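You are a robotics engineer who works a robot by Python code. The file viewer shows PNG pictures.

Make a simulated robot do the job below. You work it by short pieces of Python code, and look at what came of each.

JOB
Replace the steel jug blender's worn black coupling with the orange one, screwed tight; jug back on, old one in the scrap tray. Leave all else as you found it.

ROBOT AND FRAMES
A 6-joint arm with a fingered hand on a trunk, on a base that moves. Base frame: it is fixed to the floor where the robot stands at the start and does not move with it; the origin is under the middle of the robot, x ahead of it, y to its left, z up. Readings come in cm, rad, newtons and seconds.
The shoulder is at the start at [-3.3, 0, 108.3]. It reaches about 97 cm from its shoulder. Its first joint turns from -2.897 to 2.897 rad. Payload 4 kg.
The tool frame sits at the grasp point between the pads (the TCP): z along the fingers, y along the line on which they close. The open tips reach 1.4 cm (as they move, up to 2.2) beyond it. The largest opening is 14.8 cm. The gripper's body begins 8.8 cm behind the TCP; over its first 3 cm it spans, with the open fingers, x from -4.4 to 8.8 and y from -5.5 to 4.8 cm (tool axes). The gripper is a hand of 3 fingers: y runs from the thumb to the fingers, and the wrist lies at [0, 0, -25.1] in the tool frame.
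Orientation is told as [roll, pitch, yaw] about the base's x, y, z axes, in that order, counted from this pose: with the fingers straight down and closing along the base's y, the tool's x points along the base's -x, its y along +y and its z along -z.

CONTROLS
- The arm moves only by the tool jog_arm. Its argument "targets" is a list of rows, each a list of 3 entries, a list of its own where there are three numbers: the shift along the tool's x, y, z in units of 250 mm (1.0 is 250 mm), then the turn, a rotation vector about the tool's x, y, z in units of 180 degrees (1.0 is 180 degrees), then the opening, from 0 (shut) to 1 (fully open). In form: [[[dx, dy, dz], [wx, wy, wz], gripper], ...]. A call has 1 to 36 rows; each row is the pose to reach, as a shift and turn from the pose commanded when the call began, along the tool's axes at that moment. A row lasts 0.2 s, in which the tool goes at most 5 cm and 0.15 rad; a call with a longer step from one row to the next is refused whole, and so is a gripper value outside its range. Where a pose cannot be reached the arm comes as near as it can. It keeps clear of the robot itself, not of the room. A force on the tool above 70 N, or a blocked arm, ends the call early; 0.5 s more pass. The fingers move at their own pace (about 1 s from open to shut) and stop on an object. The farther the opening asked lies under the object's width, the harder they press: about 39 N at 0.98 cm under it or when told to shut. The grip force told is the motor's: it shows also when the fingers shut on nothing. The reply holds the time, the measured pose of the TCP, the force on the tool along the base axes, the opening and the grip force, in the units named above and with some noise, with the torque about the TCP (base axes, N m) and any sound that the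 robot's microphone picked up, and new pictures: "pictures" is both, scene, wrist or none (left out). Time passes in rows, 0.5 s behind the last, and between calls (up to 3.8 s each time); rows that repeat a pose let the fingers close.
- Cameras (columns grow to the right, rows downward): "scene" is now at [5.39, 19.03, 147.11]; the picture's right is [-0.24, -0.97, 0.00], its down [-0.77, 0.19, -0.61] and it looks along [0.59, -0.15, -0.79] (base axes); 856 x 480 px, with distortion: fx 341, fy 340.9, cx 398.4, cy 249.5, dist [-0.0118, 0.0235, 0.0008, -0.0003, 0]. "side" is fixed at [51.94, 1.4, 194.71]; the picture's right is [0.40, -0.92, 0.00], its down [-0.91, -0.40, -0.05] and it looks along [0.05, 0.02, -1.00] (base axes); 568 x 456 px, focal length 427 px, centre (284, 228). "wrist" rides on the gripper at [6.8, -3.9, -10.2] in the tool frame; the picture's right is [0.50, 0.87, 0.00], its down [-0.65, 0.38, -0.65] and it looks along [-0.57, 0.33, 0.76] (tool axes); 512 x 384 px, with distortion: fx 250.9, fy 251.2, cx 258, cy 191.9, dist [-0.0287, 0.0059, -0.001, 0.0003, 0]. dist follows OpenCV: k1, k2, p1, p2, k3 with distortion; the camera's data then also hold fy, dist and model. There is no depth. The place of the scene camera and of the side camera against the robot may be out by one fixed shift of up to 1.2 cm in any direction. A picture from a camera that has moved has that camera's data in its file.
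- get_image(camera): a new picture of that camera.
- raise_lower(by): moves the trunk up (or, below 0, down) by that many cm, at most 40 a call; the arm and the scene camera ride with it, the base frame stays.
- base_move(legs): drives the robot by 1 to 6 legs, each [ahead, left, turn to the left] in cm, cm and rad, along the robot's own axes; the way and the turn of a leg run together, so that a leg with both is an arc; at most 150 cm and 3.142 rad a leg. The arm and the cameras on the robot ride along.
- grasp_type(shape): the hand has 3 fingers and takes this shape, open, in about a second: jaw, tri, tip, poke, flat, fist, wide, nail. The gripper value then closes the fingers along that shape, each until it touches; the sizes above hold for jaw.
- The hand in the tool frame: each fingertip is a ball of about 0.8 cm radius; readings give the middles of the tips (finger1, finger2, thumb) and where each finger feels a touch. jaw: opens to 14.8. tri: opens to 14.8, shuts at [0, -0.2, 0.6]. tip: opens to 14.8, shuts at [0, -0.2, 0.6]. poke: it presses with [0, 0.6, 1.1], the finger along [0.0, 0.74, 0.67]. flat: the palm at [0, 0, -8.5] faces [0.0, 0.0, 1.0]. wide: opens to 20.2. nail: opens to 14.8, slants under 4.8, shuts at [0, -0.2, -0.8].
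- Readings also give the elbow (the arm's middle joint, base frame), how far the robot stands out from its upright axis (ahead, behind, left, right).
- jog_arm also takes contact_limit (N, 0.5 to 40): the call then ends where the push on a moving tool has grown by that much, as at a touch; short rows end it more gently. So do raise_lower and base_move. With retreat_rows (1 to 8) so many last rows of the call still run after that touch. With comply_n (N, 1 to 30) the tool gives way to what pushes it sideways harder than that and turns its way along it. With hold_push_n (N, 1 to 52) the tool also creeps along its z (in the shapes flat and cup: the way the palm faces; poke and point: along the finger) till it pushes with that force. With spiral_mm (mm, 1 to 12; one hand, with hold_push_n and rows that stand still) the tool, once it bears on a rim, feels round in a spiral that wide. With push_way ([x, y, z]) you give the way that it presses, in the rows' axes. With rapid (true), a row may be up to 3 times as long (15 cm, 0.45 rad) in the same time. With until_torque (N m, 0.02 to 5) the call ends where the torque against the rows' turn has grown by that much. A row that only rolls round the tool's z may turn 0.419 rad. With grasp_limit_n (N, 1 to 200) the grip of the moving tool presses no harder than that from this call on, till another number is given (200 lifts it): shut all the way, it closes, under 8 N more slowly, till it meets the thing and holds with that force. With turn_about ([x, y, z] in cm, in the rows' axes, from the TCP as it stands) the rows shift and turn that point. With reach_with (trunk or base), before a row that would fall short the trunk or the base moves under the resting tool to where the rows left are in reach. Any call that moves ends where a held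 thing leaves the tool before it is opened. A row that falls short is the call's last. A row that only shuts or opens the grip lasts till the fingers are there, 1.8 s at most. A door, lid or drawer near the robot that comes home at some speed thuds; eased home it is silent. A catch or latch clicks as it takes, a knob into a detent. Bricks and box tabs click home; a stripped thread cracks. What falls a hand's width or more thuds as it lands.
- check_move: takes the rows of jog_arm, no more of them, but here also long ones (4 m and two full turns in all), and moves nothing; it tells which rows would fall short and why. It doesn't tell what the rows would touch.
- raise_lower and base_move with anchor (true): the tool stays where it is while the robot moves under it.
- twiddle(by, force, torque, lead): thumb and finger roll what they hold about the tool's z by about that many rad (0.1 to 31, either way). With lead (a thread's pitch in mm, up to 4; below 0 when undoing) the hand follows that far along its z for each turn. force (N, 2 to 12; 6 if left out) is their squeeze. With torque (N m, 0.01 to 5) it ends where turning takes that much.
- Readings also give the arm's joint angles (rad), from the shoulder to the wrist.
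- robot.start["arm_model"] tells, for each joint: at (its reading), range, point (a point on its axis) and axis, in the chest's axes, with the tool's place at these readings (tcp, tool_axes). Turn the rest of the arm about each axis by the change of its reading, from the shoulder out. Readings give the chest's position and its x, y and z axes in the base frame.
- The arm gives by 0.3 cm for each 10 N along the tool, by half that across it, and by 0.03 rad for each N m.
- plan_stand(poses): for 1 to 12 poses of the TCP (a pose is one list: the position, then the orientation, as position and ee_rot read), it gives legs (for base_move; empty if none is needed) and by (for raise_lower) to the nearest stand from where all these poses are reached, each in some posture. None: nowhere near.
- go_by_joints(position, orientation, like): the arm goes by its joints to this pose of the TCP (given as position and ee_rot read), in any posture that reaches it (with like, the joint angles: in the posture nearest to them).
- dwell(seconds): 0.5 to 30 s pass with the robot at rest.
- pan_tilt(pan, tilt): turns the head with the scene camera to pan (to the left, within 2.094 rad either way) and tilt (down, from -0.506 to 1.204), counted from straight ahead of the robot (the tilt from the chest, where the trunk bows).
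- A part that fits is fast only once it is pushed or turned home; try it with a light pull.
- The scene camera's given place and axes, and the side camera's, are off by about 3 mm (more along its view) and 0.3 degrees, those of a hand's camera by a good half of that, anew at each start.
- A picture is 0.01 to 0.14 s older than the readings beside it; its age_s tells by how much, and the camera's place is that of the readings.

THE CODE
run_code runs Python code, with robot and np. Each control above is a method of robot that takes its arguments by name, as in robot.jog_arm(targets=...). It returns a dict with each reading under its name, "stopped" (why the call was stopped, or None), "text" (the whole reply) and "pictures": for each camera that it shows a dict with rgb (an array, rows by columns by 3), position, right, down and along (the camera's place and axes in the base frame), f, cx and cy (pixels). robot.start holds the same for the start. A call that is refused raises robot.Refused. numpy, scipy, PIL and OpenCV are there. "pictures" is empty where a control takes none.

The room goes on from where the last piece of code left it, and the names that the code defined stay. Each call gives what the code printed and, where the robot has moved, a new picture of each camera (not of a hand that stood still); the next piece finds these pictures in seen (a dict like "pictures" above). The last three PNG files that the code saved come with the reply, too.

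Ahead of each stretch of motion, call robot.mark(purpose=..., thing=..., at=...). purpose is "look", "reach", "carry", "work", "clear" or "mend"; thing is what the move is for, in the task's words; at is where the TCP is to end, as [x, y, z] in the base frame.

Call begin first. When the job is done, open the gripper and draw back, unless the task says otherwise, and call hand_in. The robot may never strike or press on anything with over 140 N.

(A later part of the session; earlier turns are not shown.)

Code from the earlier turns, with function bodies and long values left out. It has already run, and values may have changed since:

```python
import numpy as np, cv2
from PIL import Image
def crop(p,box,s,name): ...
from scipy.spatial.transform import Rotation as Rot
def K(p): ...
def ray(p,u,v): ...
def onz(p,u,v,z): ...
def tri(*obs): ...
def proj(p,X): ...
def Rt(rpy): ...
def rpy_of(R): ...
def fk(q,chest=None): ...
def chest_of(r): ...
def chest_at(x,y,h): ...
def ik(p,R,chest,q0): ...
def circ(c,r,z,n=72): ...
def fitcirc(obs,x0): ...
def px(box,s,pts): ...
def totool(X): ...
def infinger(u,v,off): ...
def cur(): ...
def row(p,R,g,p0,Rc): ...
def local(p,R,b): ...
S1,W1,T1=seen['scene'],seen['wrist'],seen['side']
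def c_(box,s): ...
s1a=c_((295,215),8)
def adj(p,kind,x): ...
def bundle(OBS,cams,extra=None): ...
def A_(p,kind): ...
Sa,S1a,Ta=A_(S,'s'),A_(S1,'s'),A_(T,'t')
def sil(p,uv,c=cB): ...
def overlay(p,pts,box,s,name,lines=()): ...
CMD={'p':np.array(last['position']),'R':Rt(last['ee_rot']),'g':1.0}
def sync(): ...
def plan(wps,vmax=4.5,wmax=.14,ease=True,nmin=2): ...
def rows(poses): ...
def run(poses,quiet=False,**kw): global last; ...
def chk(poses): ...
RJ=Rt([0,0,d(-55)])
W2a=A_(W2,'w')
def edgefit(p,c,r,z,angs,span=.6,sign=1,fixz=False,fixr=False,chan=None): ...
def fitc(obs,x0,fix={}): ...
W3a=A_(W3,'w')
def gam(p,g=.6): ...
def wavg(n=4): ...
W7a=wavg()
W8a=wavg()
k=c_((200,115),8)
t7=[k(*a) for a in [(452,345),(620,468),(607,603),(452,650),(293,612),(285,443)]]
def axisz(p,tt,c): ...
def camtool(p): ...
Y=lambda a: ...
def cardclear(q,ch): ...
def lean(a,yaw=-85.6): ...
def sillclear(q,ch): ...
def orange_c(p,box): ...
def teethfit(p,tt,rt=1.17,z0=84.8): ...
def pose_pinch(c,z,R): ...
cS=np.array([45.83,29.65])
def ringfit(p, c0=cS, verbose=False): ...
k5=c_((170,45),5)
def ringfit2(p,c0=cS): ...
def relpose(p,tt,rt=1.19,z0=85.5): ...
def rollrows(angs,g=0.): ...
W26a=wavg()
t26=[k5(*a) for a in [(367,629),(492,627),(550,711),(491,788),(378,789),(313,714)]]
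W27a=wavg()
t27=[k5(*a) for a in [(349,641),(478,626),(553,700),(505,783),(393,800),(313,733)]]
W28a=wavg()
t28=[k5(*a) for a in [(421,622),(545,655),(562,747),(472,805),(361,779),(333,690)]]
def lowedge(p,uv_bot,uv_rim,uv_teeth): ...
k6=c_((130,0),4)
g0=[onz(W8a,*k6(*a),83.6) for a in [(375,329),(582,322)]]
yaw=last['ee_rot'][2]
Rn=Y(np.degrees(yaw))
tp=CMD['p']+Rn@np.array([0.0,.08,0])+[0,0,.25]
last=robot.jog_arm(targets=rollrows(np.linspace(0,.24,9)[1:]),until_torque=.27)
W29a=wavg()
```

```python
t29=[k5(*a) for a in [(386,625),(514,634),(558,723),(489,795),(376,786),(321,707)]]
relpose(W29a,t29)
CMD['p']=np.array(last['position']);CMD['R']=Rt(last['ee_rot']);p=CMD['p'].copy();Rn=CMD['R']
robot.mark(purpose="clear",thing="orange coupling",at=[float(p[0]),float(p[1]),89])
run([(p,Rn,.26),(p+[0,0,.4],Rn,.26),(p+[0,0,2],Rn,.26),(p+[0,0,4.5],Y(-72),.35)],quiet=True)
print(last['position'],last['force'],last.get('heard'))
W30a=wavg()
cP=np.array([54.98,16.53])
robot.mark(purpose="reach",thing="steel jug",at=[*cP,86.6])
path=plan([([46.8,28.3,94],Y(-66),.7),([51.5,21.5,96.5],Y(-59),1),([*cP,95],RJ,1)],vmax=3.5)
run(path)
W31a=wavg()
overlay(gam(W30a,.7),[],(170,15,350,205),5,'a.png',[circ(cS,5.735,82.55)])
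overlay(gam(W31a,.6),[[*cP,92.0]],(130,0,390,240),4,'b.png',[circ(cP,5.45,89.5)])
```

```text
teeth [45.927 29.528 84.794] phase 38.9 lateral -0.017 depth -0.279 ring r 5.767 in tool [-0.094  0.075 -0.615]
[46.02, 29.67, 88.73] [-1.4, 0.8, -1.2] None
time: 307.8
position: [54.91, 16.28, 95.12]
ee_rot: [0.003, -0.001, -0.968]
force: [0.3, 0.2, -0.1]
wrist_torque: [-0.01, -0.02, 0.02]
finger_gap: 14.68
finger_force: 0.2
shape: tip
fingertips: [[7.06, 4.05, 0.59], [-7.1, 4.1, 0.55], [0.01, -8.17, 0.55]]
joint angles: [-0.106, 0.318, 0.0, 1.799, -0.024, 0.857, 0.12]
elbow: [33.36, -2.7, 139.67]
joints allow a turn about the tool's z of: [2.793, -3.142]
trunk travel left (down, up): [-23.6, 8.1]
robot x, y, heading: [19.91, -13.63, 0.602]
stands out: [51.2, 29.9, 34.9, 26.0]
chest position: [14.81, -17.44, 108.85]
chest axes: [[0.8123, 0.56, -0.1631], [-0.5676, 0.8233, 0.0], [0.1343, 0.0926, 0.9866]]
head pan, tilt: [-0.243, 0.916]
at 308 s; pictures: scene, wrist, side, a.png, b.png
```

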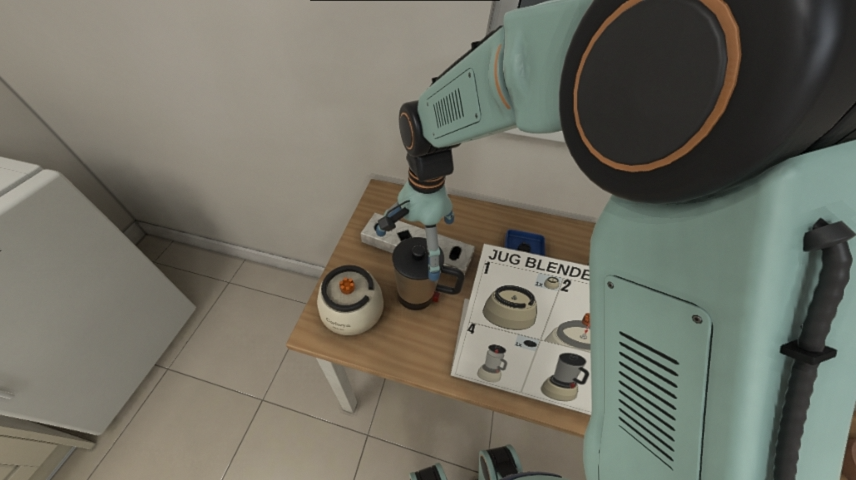

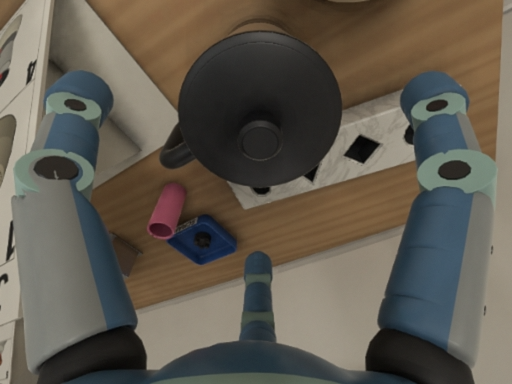

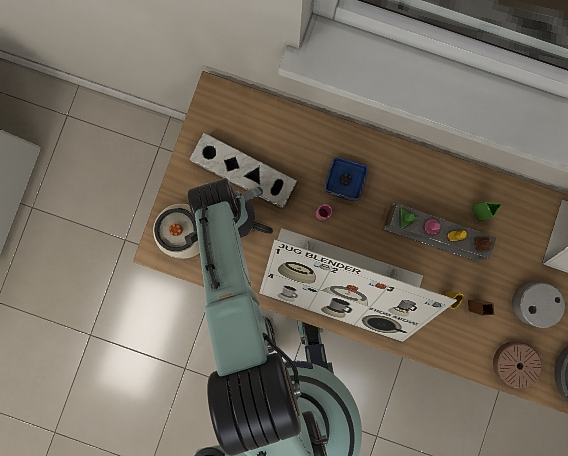

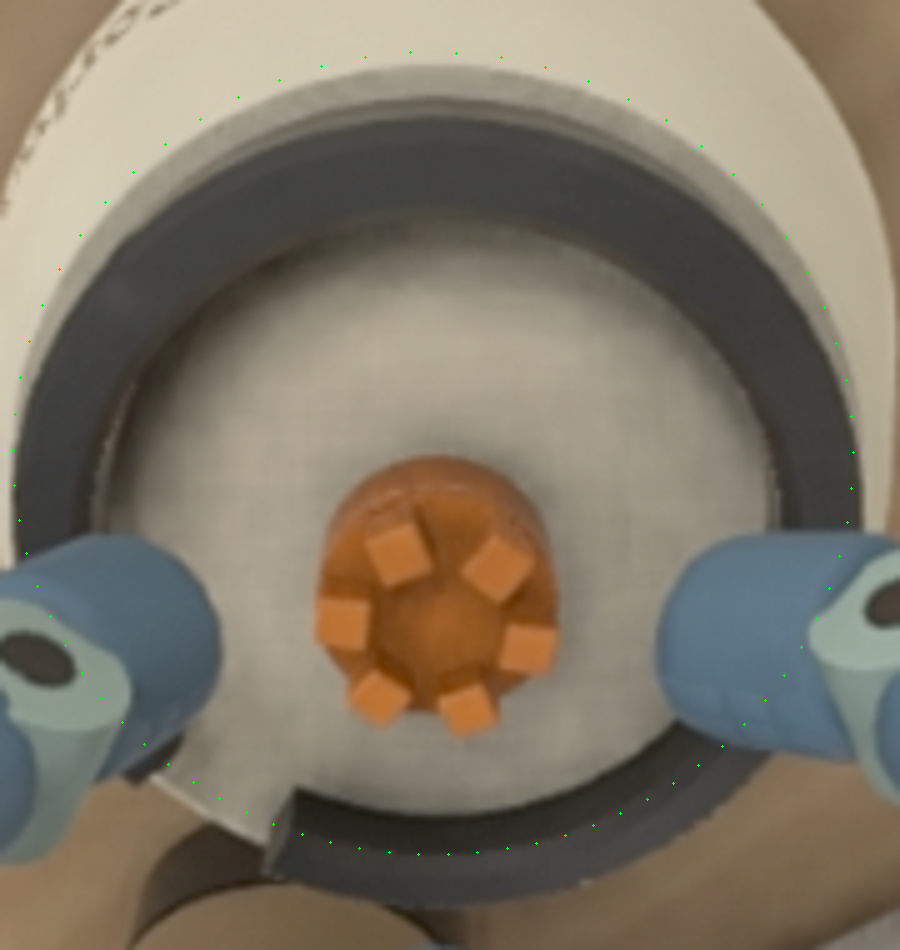

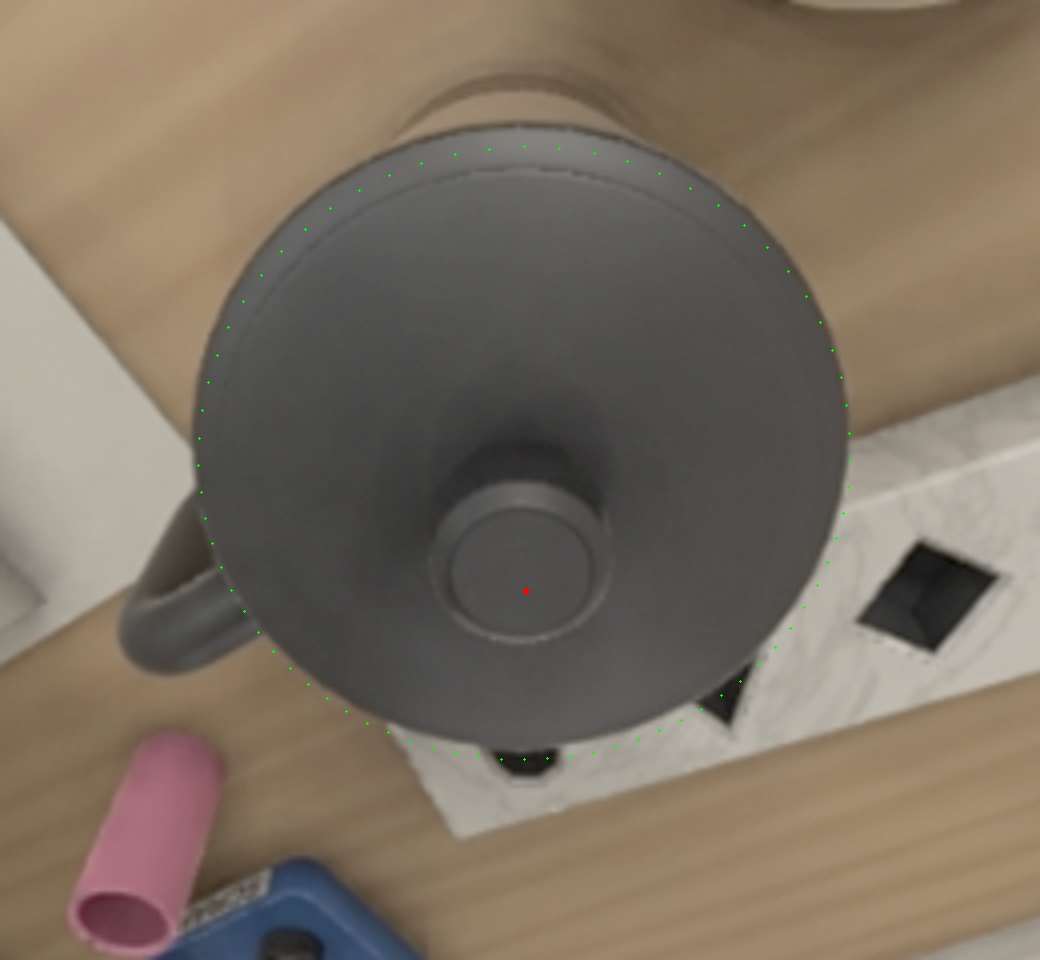

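```python
lp=edgefit(W31a,np.array([54.7,16.6]),5.45,89.5,np.radians(np.arange(0,360,6)))
x,e=fitc([(W31a,lp)],[54.7,16.6,89.5,5.44],{3:5.44});print(len(lp),x,e)
x1,e=fitc([(W31a,lp)],[54.7,16.6,89.5,5.44],{2:89.55});print(x1)
print(camtool(W31a),camtool(W2a),CMD['p'])
S31a=A_(seen['scene'],'s')
k7=c_((130,0),4);k8=c_((150,0),5)
h1=onz(W31a,*k7(163,628),86.95);h0=onz(W2a,*k8(118,752),95.4)
print('handle az now',np.degrees(np.arctan2(*(h1[:2]-x1[:2])[::-1])),np.linalg.norm(h1[:2]-x1[:2]),'before',np.degrees(np.arctan2(*(h0[:2]-[45.932,29.646])[::-1])),np.linalg.norm(h0[:2]-[45.932,29.646]))
overlay(gam(S31a),[],(305,225,475,345),6,'a.png',[circ(x1,5.45,89.55),circ(x1,4.4,74.2)])
```

```text
57 [54.689 16.599 89.504  5.44 ] 0.020834900007993706
[54.669 16.608 89.55   5.423]
(array([54.848, 16.335, 95.069]), array([ 0.002,  0.002, -0.965])) (array([ 46.036,  29.554, 104.775]), array([-0.002, -0.003, -0.961])) [54.98 16.53 95.  ]
handle az now -86.58232499917816 8.728650463978852 before -86.37960638488653 8.769399725976209
at 308 s; pictures: a.png
```

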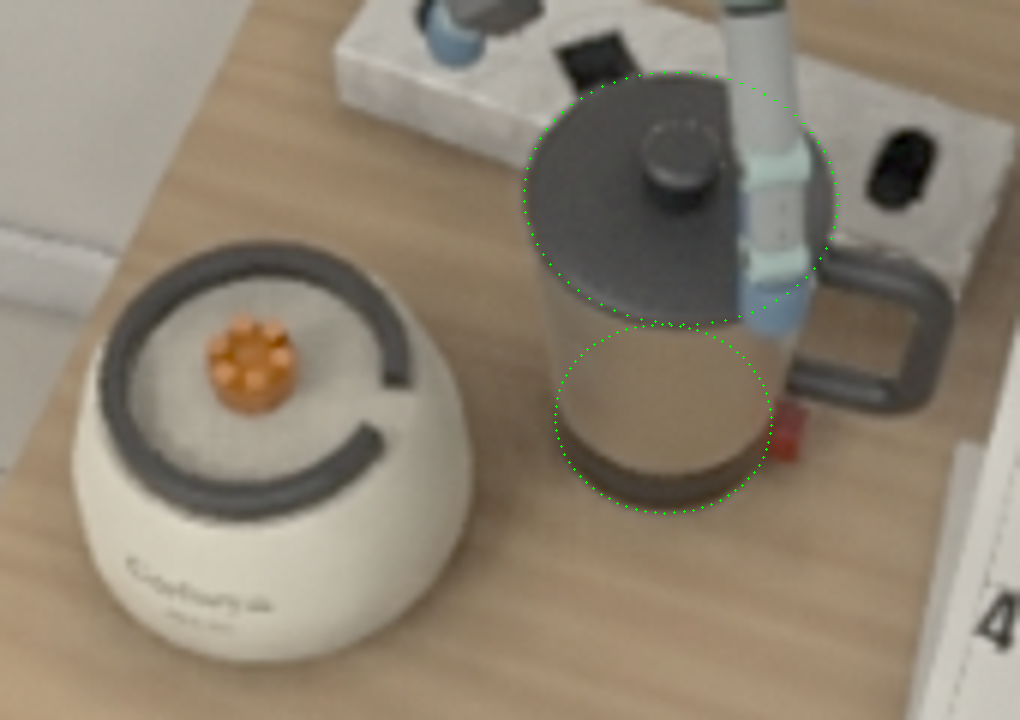

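```python
cP=np.array([54.72,16.58])
path=plan([([*cP,91.5],RJ,1),([*cP,86.7],RJ,.97)],vmax=3)
path+=[([*cP,86.7],RJ,g) for g in (.84,.74,.62,.55,.55)]
run(path,grasp_limit_n=22)
W32a=wavg()
overlay(gam(W32a,.6),[[*cP,92.0]],(90,0,430,320),3,'b.png',[circ(cP,5.45,89.5)])
```

```text
time: 312.0
position: [54.71, 16.34, 86.76]
ee_rot: [0.004, -0.002, -0.969]
force: [-0.2, -0.9, -0.7]
mean force: [0.0, -0.11, -0.19]
wrist_torque: [0.01, -0.06, 0.01]
finger_gap: 9.45
finger_force: 21.9
shape: tip
fingertips: [[5.09, 2.87, 0.62], [-4.76, 2.66, 0.57], [-0.01, -5.42, 0.65]]
touch: [[4.59, 2.81, 0.63], [-4.36, 2.5, 0.59], [0.07, -4.97, 0.57]]
joint angles: [-0.11, 0.454, 0.0, 1.857, -0.035, 0.661, 0.136]
elbow: [36.43, -0.02, 136.59]
joints allow a turn about the tool's z of: [2.793, -3.142]
trunk travel left (down, up): [-23.6, 8.1]
robot x, y, heading: [19.91, -13.63, 0.602]
stands out: [50.7, 29.9, 34.9, 26.0]
chest position: [14.82, -17.44, 108.85]
chest axes: [[0.8123, 0.56, -0.1632], [-0.5676, 0.8233, 0.0], [0.1343, 0.0926, 0.9866]]
head pan, tilt: [-0.243, 0.916]
at 312 s; pictures: scene, wrist, side, b.png
```

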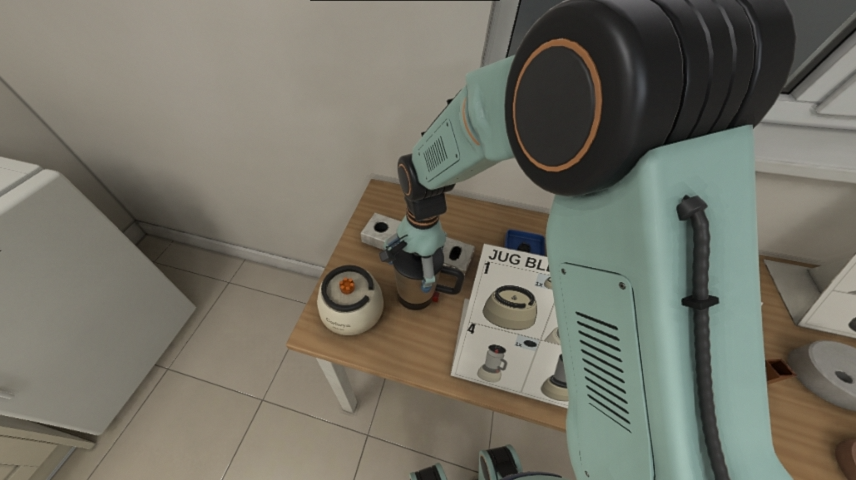

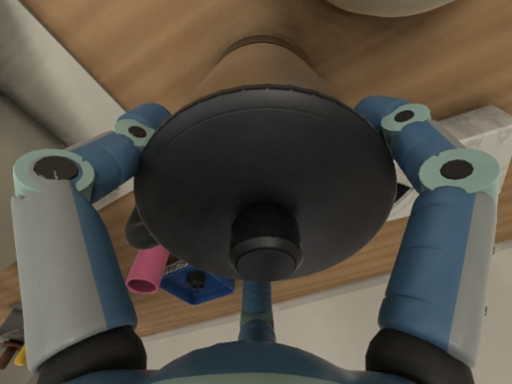

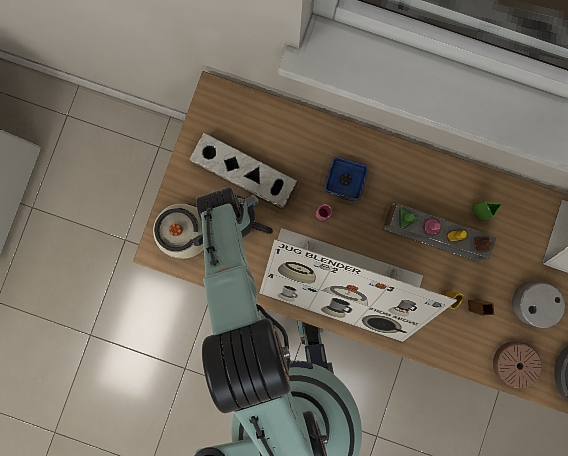

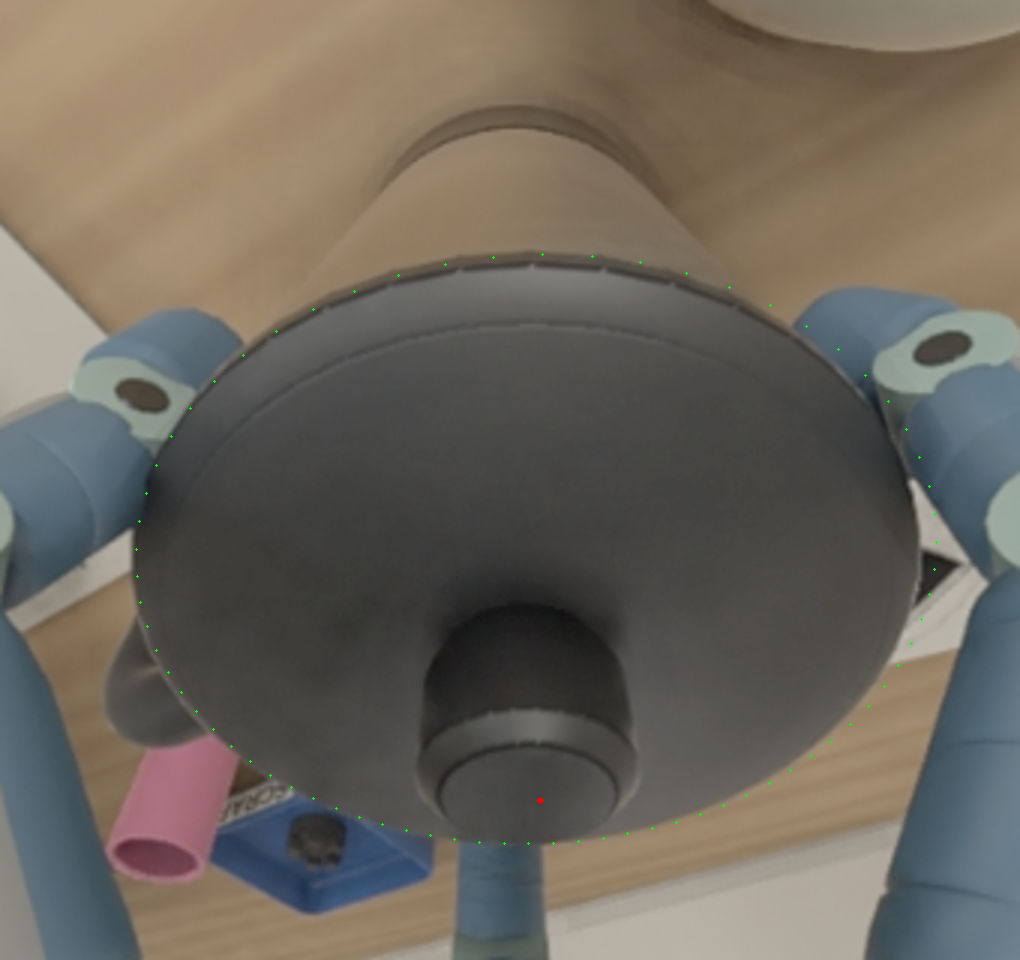

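```python
EJ=np.array([.2,.16,0])
RJ2=Y(-55.0)@Rot.from_rotvec([0,0,0]).as_matrix()
CMD['p']=np.mean([last['position'],camtool(W32a)[0]],0);print(CMD['p'])
cJ=np.array([45.86,29.6])
tp=np.r_[cJ,98.6]-RJ@EJ
robot.mark(purpose="carry",thing="steel jug",at=[float(tp[0]),float(tp[1]),95.1])
p=CMD['p'].copy()
path=plan([(p+[0,0,4],RJ,.55),(p+[-.6,.9,11.5],RJ,.55),([50,23.3,101],RJ,.55),(tp+[.5,-.7,1.9],RJ,.55),(tp,RJ,.55)],vmax=2.8)
run(path)
W33a=wavg();S33a=A_(robot.get_image(camera='scene')['pictures']['scene'],'s')
overlay(gam(W33a,.6),[],(170,0,350,100),6,'a.png',[circ(cJ,5.735,82.55),circ(cJ,4.4,86.0)])
overlay(gam(S33a),[],(305,245,405,340),10,'b.png',[circ(cJ,4.4,86.0)])
```

```text
[54.647 16.259 86.799]
time: 314.8
position: [45.98, 29.86, 98.64]
ee_rot: [0.002, -0.001, -0.969]
force: [0.0, -0.2, -5.1]
wrist_torque: [0.08, 0.05, 0.04]
finger_gap: 9.37
finger_force: 22.4
shape: tip
fingertips: [[5.09, 2.94, 0.59], [-4.63, 2.8, 0.62], [0.01, -5.28, 0.63]]
touch: [[4.69, 2.85, 0.59], [-4.22, 2.62, 0.67], [0.04, -4.7, 0.63]]
joint angles: [-0.431, 0.379, 0.0, 1.597, -0.084, 1.014, 0.469]
elbow: [30.66, 2.25, 138.88]
joints allow a turn about the tool's z of: [2.443, -3.491]
trunk travel left (down, up): [-23.6, 8.1]
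robot x, y, heading: [19.92, -13.64, 0.602]
stands out: [51.5, 29.9, 34.9, 26.0]
chest position: [14.83, -17.42, 108.85]
chest axes: [[0.8123, 0.56, -0.1634], [-0.5676, 0.8233, -0.0001], [0.1344, 0.0928, 0.9866]]
head pan, tilt: [-0.243, 0.916]
at 315 s; pictures: scene, wrist, side, a.png, b.png
```

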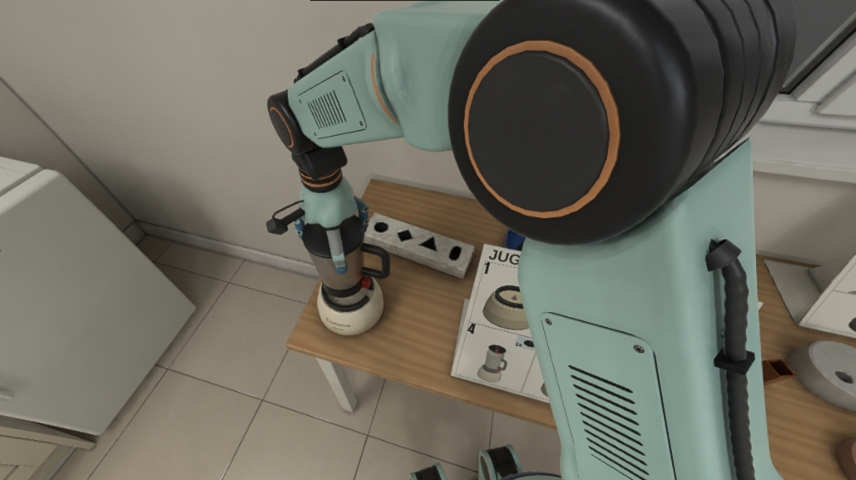

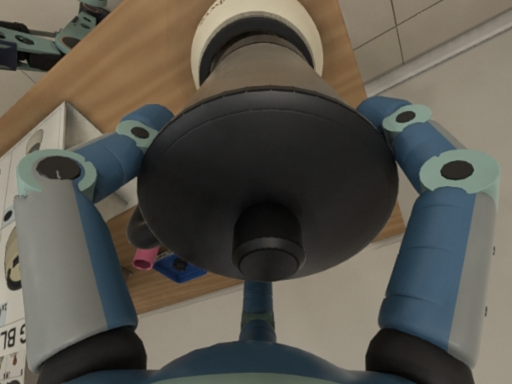

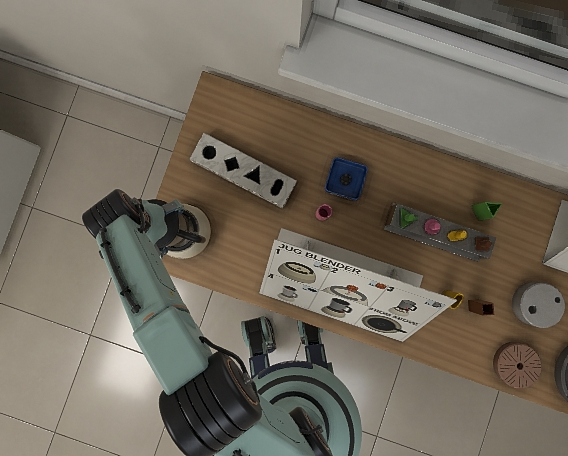

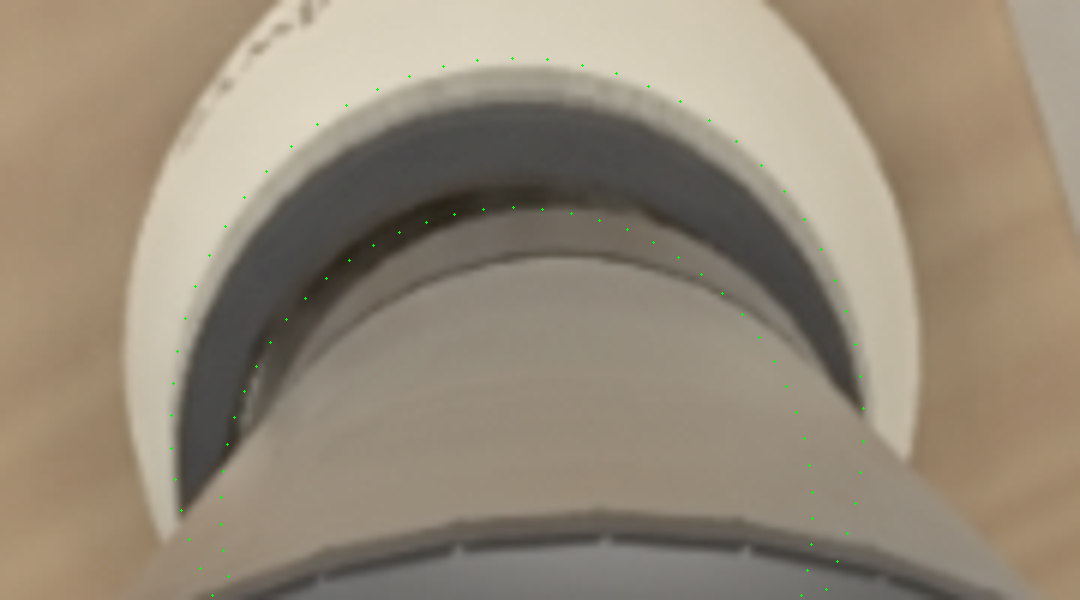

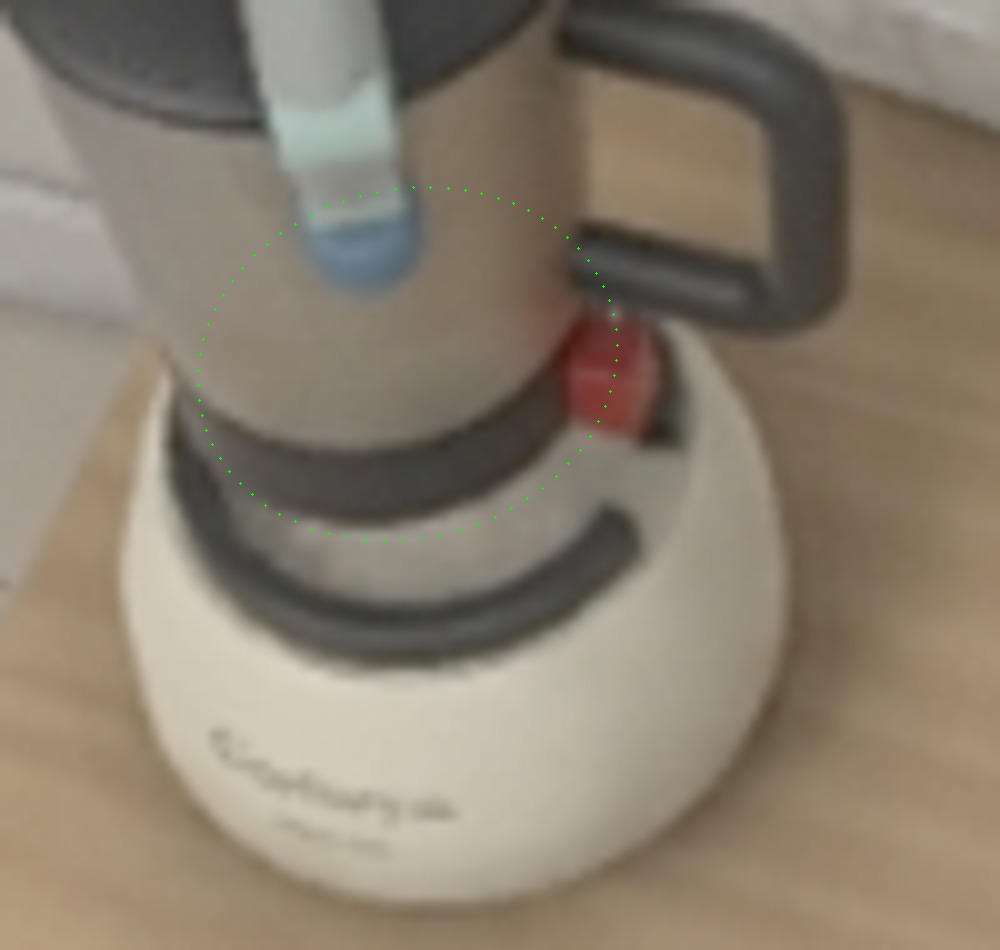

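```python
W34a=wavg();S34a=A_(robot.get_image(camera='scene')['pictures']['scene'],'s')
print(camtool(W34a),camtool(W33a),CMD['p'])
def footfit(p,zseat_off,c0,r0=4.45,z0=85.45):
    o=np.array(p['position']);az=np.arctan2(o[1]-c0[1],o[0]-c0[0])
    pts=edgefit(p,np.array(c0),r0,z0+zseat_off,az+np.radians(np.arange(-45,46,3)),span=.3,sign=-1)
    x,e=fitc([(p,pts)],[*c0,z0+zseat_off,r0],{2:z0+zseat_off,3:r0})
    return x,round(e,3),len(pts),pts
def ringouter(p,c0=cJ):
    o=np.array(p['position']);az=np.arctan2(o[1]-c0[1],o[0]-c0[0])
    pts=edgefit(p,c0,5.3,83.6,az+np.radians(np.arange(-75,76,3)),span=.5,sign=1)
    x,e=fitc([(p,pts)],[*c0,83.6,5.3],{2:83.6});return x,round(e,3),len(pts),pts
f3=footfit(W3a,0,cJ);r3=ringouter(W3a);print('seated',f3[:3],r3[:3])
off=camtool(W34a)[0][2]-95.15
f4=footfit(W34a,off,cJ+np.array([.25,.5]));r4=ringouter(W34a);print('now',f4[:3],r4[:3])
def dots(p,uvs,box,s,name):
    im=Image.fromarray(p['rgb']).crop(box); im=np.array(im.resize((int(im.width*s),int(im.height*s)),Image.BICUBIC))
    for uv in uvs: cv2.circle(im,(int((uv[0]-box[0])*s),int((uv[1]-box[1])*s)),2,(0,255,0),-1)
    Image.fromarray(im).save(name)
dots(gam(W3a),f3[3]+r3[3],(170,0,350,100),6,'a.png');dots(gam(W34a),f4[3]+r4[3],(170,0,350,100),6,'b.png')
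```

```text
(array([45.914, 29.697, 98.723]), array([ 0.004, -0.   , -0.966])) (array([45.914, 29.697, 98.723]), array([ 0.004, -0.   , -0.966])) [45.844 29.344 98.6  ]
seated (array([46.067, 29.561, 85.45 ,  4.451]), np.float64(0.011), 31) (array([46.016, 29.58 , 83.6  ,  5.577]), np.float64(0.015), 37)
now (array([46.181, 30.119, 89.023,  4.451]), np.float64(0.057), 26) (array([45.534, 29.837, 83.6  ,  5.286]), np.float64(0.079), 51)
at 315 s; pictures: a.png, b.png
```

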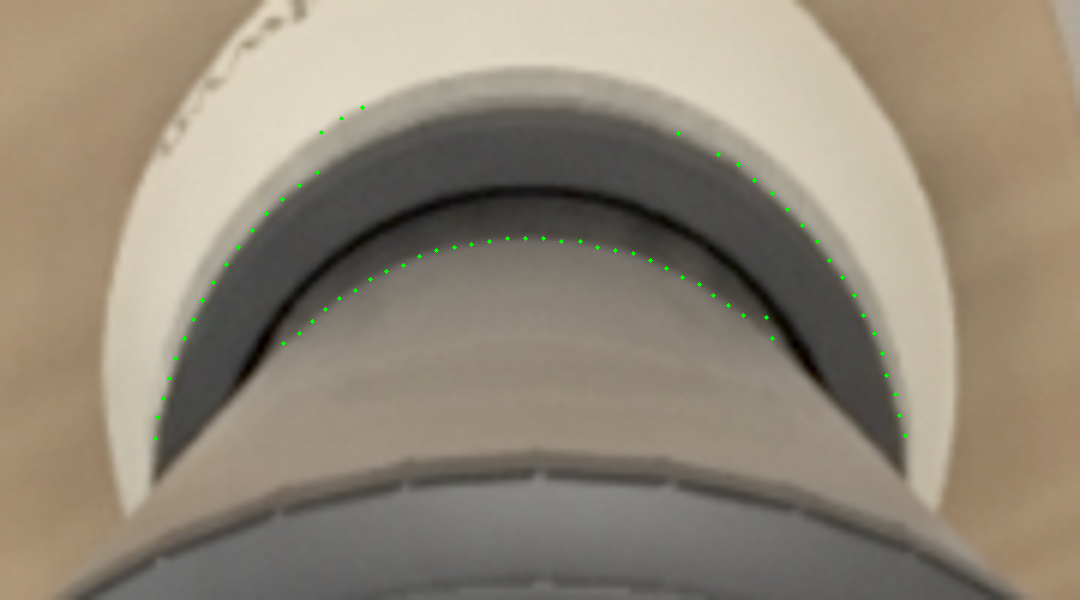

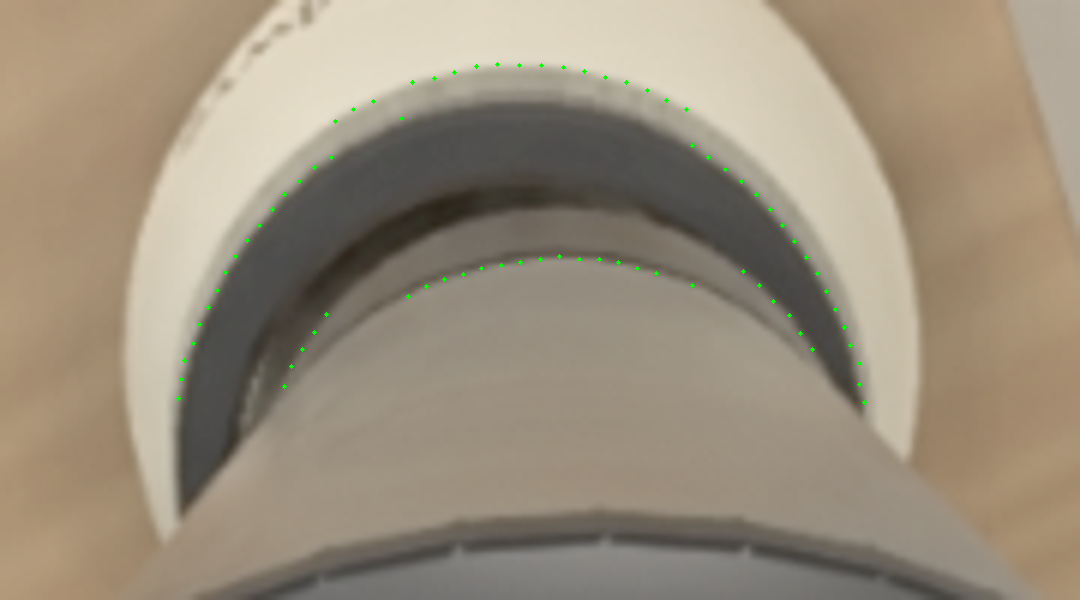

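```python
k9=c_((170,0),6)
foot_now=[k9(*a) for a in [(335,345),(400,300),(480,269),(560,257),(650,272),(730,307),(790,348)]]
def rimfit(p,c0):
    o=np.array(p['position']);az=np.arctan2(o[1]-c0[1],o[0]-c0[0]);c=np.array(c0,float)
    for sp in (.22,.15,.12):
        pts=edgefit(p,c,5.735,82.55,az+np.radians(np.arange(-66,67,3)),span=sp,sign=1)
        x,e=fitc([(p,pts)],[*c,82.55,5.735],{2:82.55,3:5.735});c=x[:2]
    return x,round(e,3),len(pts),pts
r3=rimfit(W3a,[46,29.6]);r4=rimfit(W34a,[46,29.6])
f4,e=fitc([(W34a,foot_now)],[46,30,85.45+off,4.45],{2:85.45+off,3:4.45})
print(r3[:3],f3[0],'\n',r4[:3],f4,e)
err=(f4[:2]-r4[0][:2])-(f3[0][:2]-r3[0][:2]);print('foot error',err)
# jug's lean in the hand: lid centre against the steel's lower edge
lp=edgefit(W34a,f4[:2],5.44,98+off,np.radians(np.r_[np.arange(-75,20,5),np.arange(125,185,5)]),span=.4)
print('lid',fitc([(W34a,lp)],[46,30,98+off,5.44],{3:5.44}),len(lp))
lp3=edgefit(W3a,f3[0][:2],5.44,98,np.radians(np.r_[np.arange(-75,20,5),np.arange(125,185,5)]),span=.4)
print('lid seated',fitc([(W3a,lp3)],[46,30,98,5.44],{3:5.44}),len(lp3))
ks=c_((305,245),10)
kn=onz(S34a,*ks(608,380),84.5+off);k0=onz(S1a,*s1a(595,612),84.5)
print('key az now',np.degrees(np.arctan2(*(kn[:2]-(cS+err))[::-1])),kn,'seated',np.degrees(np.arctan2(*(k0[:2]-cS)[::-1])),k0)
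dots(gam(W34a),r4[3]+foot_now+lp,(110,0,420,300),3,'b.png')
```

```text
(array([45.883, 29.642, 82.55 ,  5.736]), np.float64(0.021), 40) [46.067 29.561 85.45   4.451] 
 (array([45.957, 29.646, 82.55 ,  5.736]), np.float64(0.015), 41) [46.189 30.039 89.023  4.45 ] 0.003537914263328723
foot error [0.048 0.475]
lid (array([ 45.962,  30.022, 101.654,   5.44 ]), np.float64(0.02100561190235828)) 13
lid seated (array([45.956, 29.584, 98.074,  5.44 ]), np.float64(0.01638132343982246)) 30
key az now -91.6539412056977 [45.722 24.734 88.073] seated -88.69783478223935 [45.95  24.351 84.5  ]
at 315 s; pictures: b.png
```

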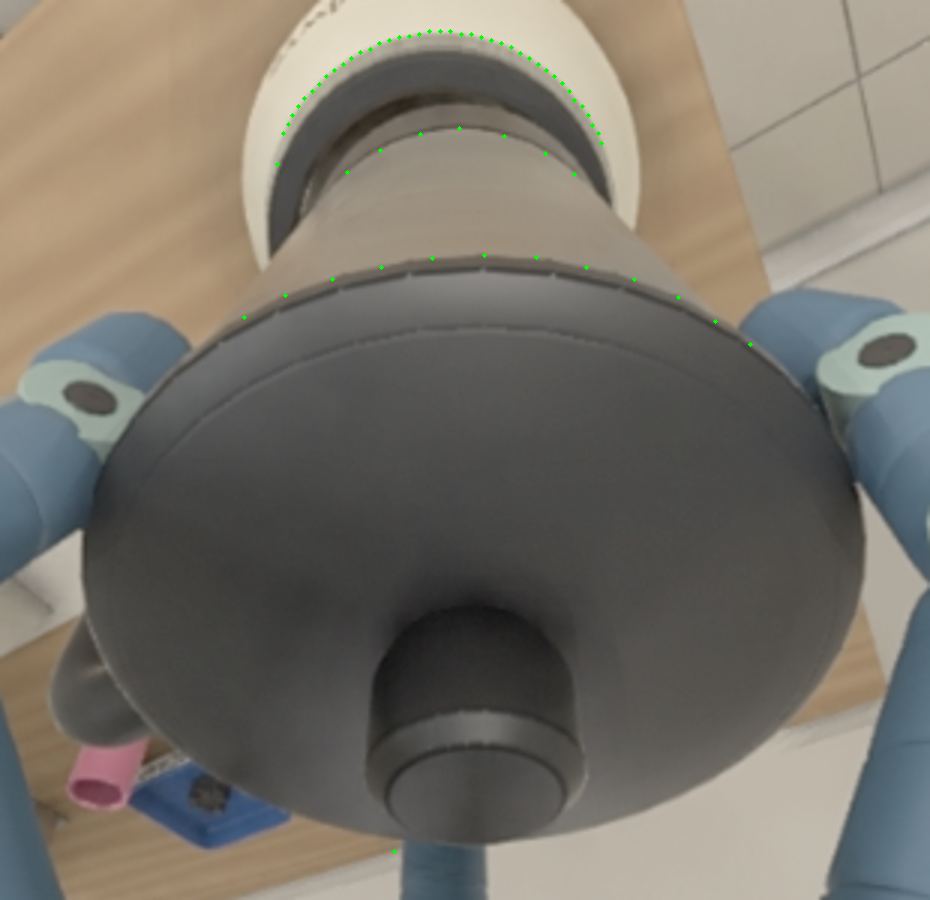

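```python
p=CMD['p']+np.array([-.05,-.48,0]);RJc=Y(-54.7)
path=[(CMD['p']+[-.03,-.3,-.1],RJ,.55),(p+[0,0,-.4],RJc,.55)]+[(p+[0,0,dz],RJc,.55) for dz in (-.8,-1.2,-1.6,-1.9,-2.1)]
run(path,contact_limit=5)
W35a=wavg();S35a=A_(robot.get_image(camera='scene')['pictures']['scene'],'s')
off=camtool(W35a)[0][2]-95.15
r5=rimfit(W35a,[45.95,29.64])
uv=[tuple(a) for a in foot_now]
f5,e=fitc([(W35a,foot_now)],[46,30,85.45+off,4.45],{2:85.45+off,3:4.45})
print('foot error',(f5[:2]-r5[0][:2])-(f3[0][:2]-r3[0][:2]),off,r5[:3])
dots(gam(W35a),r5[3]+foot_now,(170,0,350,100),6,'a.png')
overlay(gam(S35a),[],(305,245,405,340),10,'b.png',[])
```

```text
time: 316.5
position: [45.82, 29.2, 96.51]
ee_rot: [0.004, -0.006, -0.959]
force: [-0.1, -0.1, -5.6]
wrist_torque: [0.08, 0.03, 0.0]
finger_gap: 9.37
finger_force: 22.0
shape: tip
fingertips: [[5.09, 2.94, 0.59], [-4.63, 2.8, 0.62], [0.01, -5.28, 0.63]]
touch: [[4.72, 2.83, 0.54], [-4.28, 2.75, 0.54], [0.09, -4.68, 0.56]]
joint angles: [-0.424, 0.396, 0.0, 1.637, -0.091, 0.96, 0.464]
elbow: [30.62, 2.63, 138.5]
joints allow a turn about the tool's z of: [2.443, -3.491]
trunk travel left (down, up): [-23.6, 8.1]
robot x, y, heading: [19.91, -13.63, 0.602]
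stands out: [51.3, 29.9, 35.0, 26.0]
chest position: [14.83, -17.41, 108.85]
chest axes: [[0.8123, 0.5599, -0.1634], [-0.5676, 0.8233, -0.0002], [0.1344, 0.0929, 0.9866]]
head pan, tilt: [-0.243, 0.916]
foot error [ 0.082 -0.099] 1.438438069516252 (array([45.903, 29.669, 82.55 ,  5.737]), np.float64(0.02), 40)
at 316 s; pictures: scene, wrist, side, a.png, b.png
```

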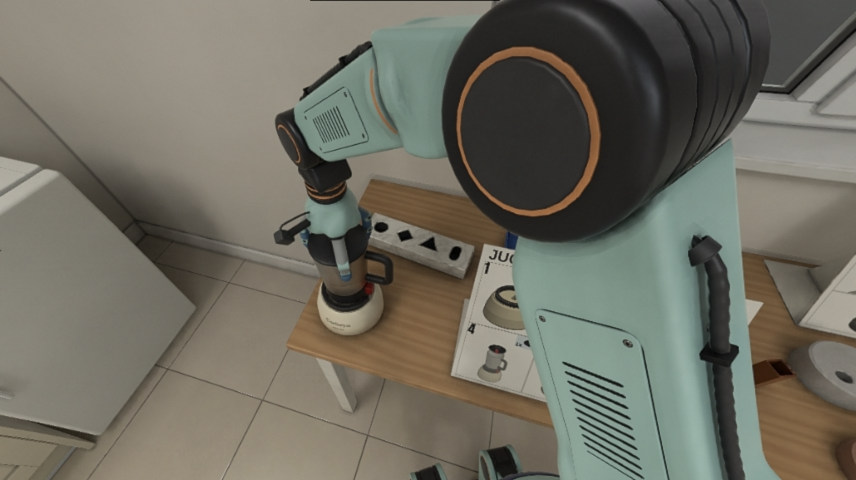

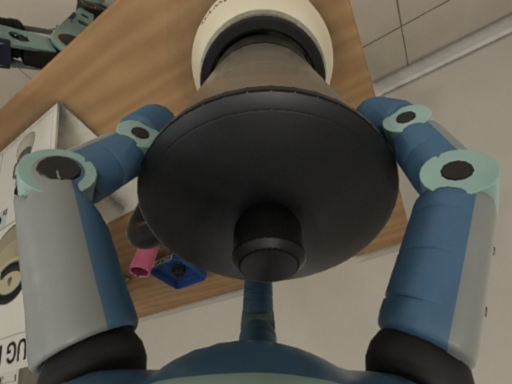

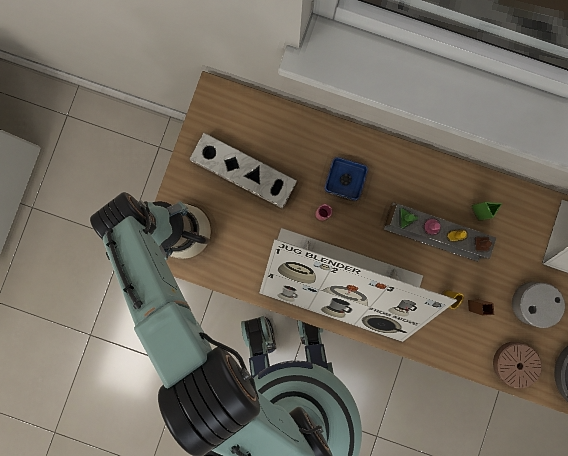

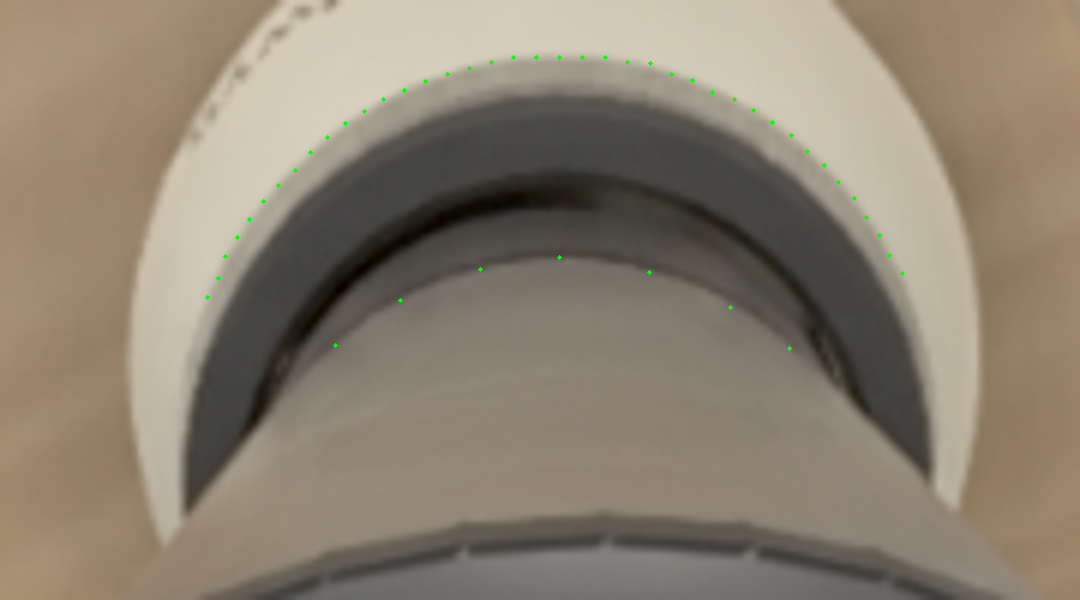

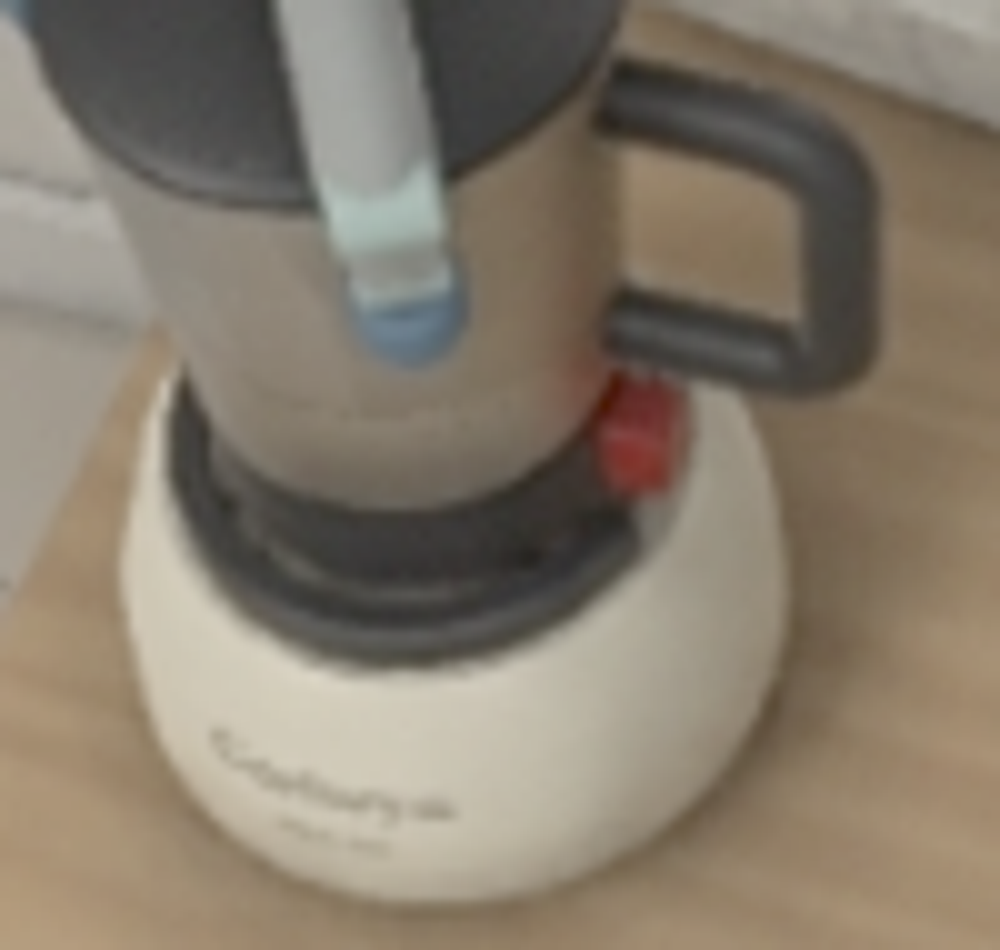

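```python
p=CMD['p']+np.array([-.07,.08,0])
path=[(p+[0,0,dz],RJc,.55) for dz in np.arange(-.15,-2.1,-.17)]
run(path,contact_limit=11)
W36a=wavg();S36a=A_(robot.get_image(camera='scene')['pictures']['scene'],'s')
print(camtool(W36a))
crop(gam(S36a),(295,215,415,345),8,'b.png');crop(gam(S1),(295,215,415,345),8,'a.png')
```

```text
time: 319.3
position: [45.85, 29.24, 95.28]
ee_rot: [0.003, -0.006, -0.959]
force: [-0.9, -0.8, -1.6]
wrist_torque: [0.05, 0.04, 0.01]
finger_gap: 9.3
finger_force: 22.1
shape: tip
fingertips: [[5.1, 3.1, 0.56], [-4.63, 2.8, 0.62], [0.01, -5.28, 0.63]]
touch: [[4.78, 2.88, 0.65], [-4.18, 2.75, 0.59], [0.15, -4.77, 0.5]]
joint angles: [-0.424, 0.412, 0.0, 1.649, -0.091, 0.932, 0.464]
elbow: [30.98, 3.18, 137.67]
joints allow a turn about the tool's z of: [2.443, -3.491]
trunk travel left (down, up): [-23.6, 8.1]
robot x, y, heading: [19.92, -13.63, 0.602]
stands out: [51.3, 29.9, 34.9, 26.0]
chest position: [14.81, -17.43, 108.85]
chest axes: [[0.8123, 0.56, -0.1631], [-0.5676, 0.8233, -0.0001], [0.1343, 0.0927, 0.9866]]
head pan, tilt: [-0.243, 0.916]
stopped in row 12: the force on the tool changed by as much as was asked; the commanded pose now lies on the row's line, as far along as the tool got
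(array([45.749, 29.273, 95.327]), array([ 0.004, -0.003, -0.958]))
at 319 s; pictures: scene, wrist, side, b.png, a.png
```

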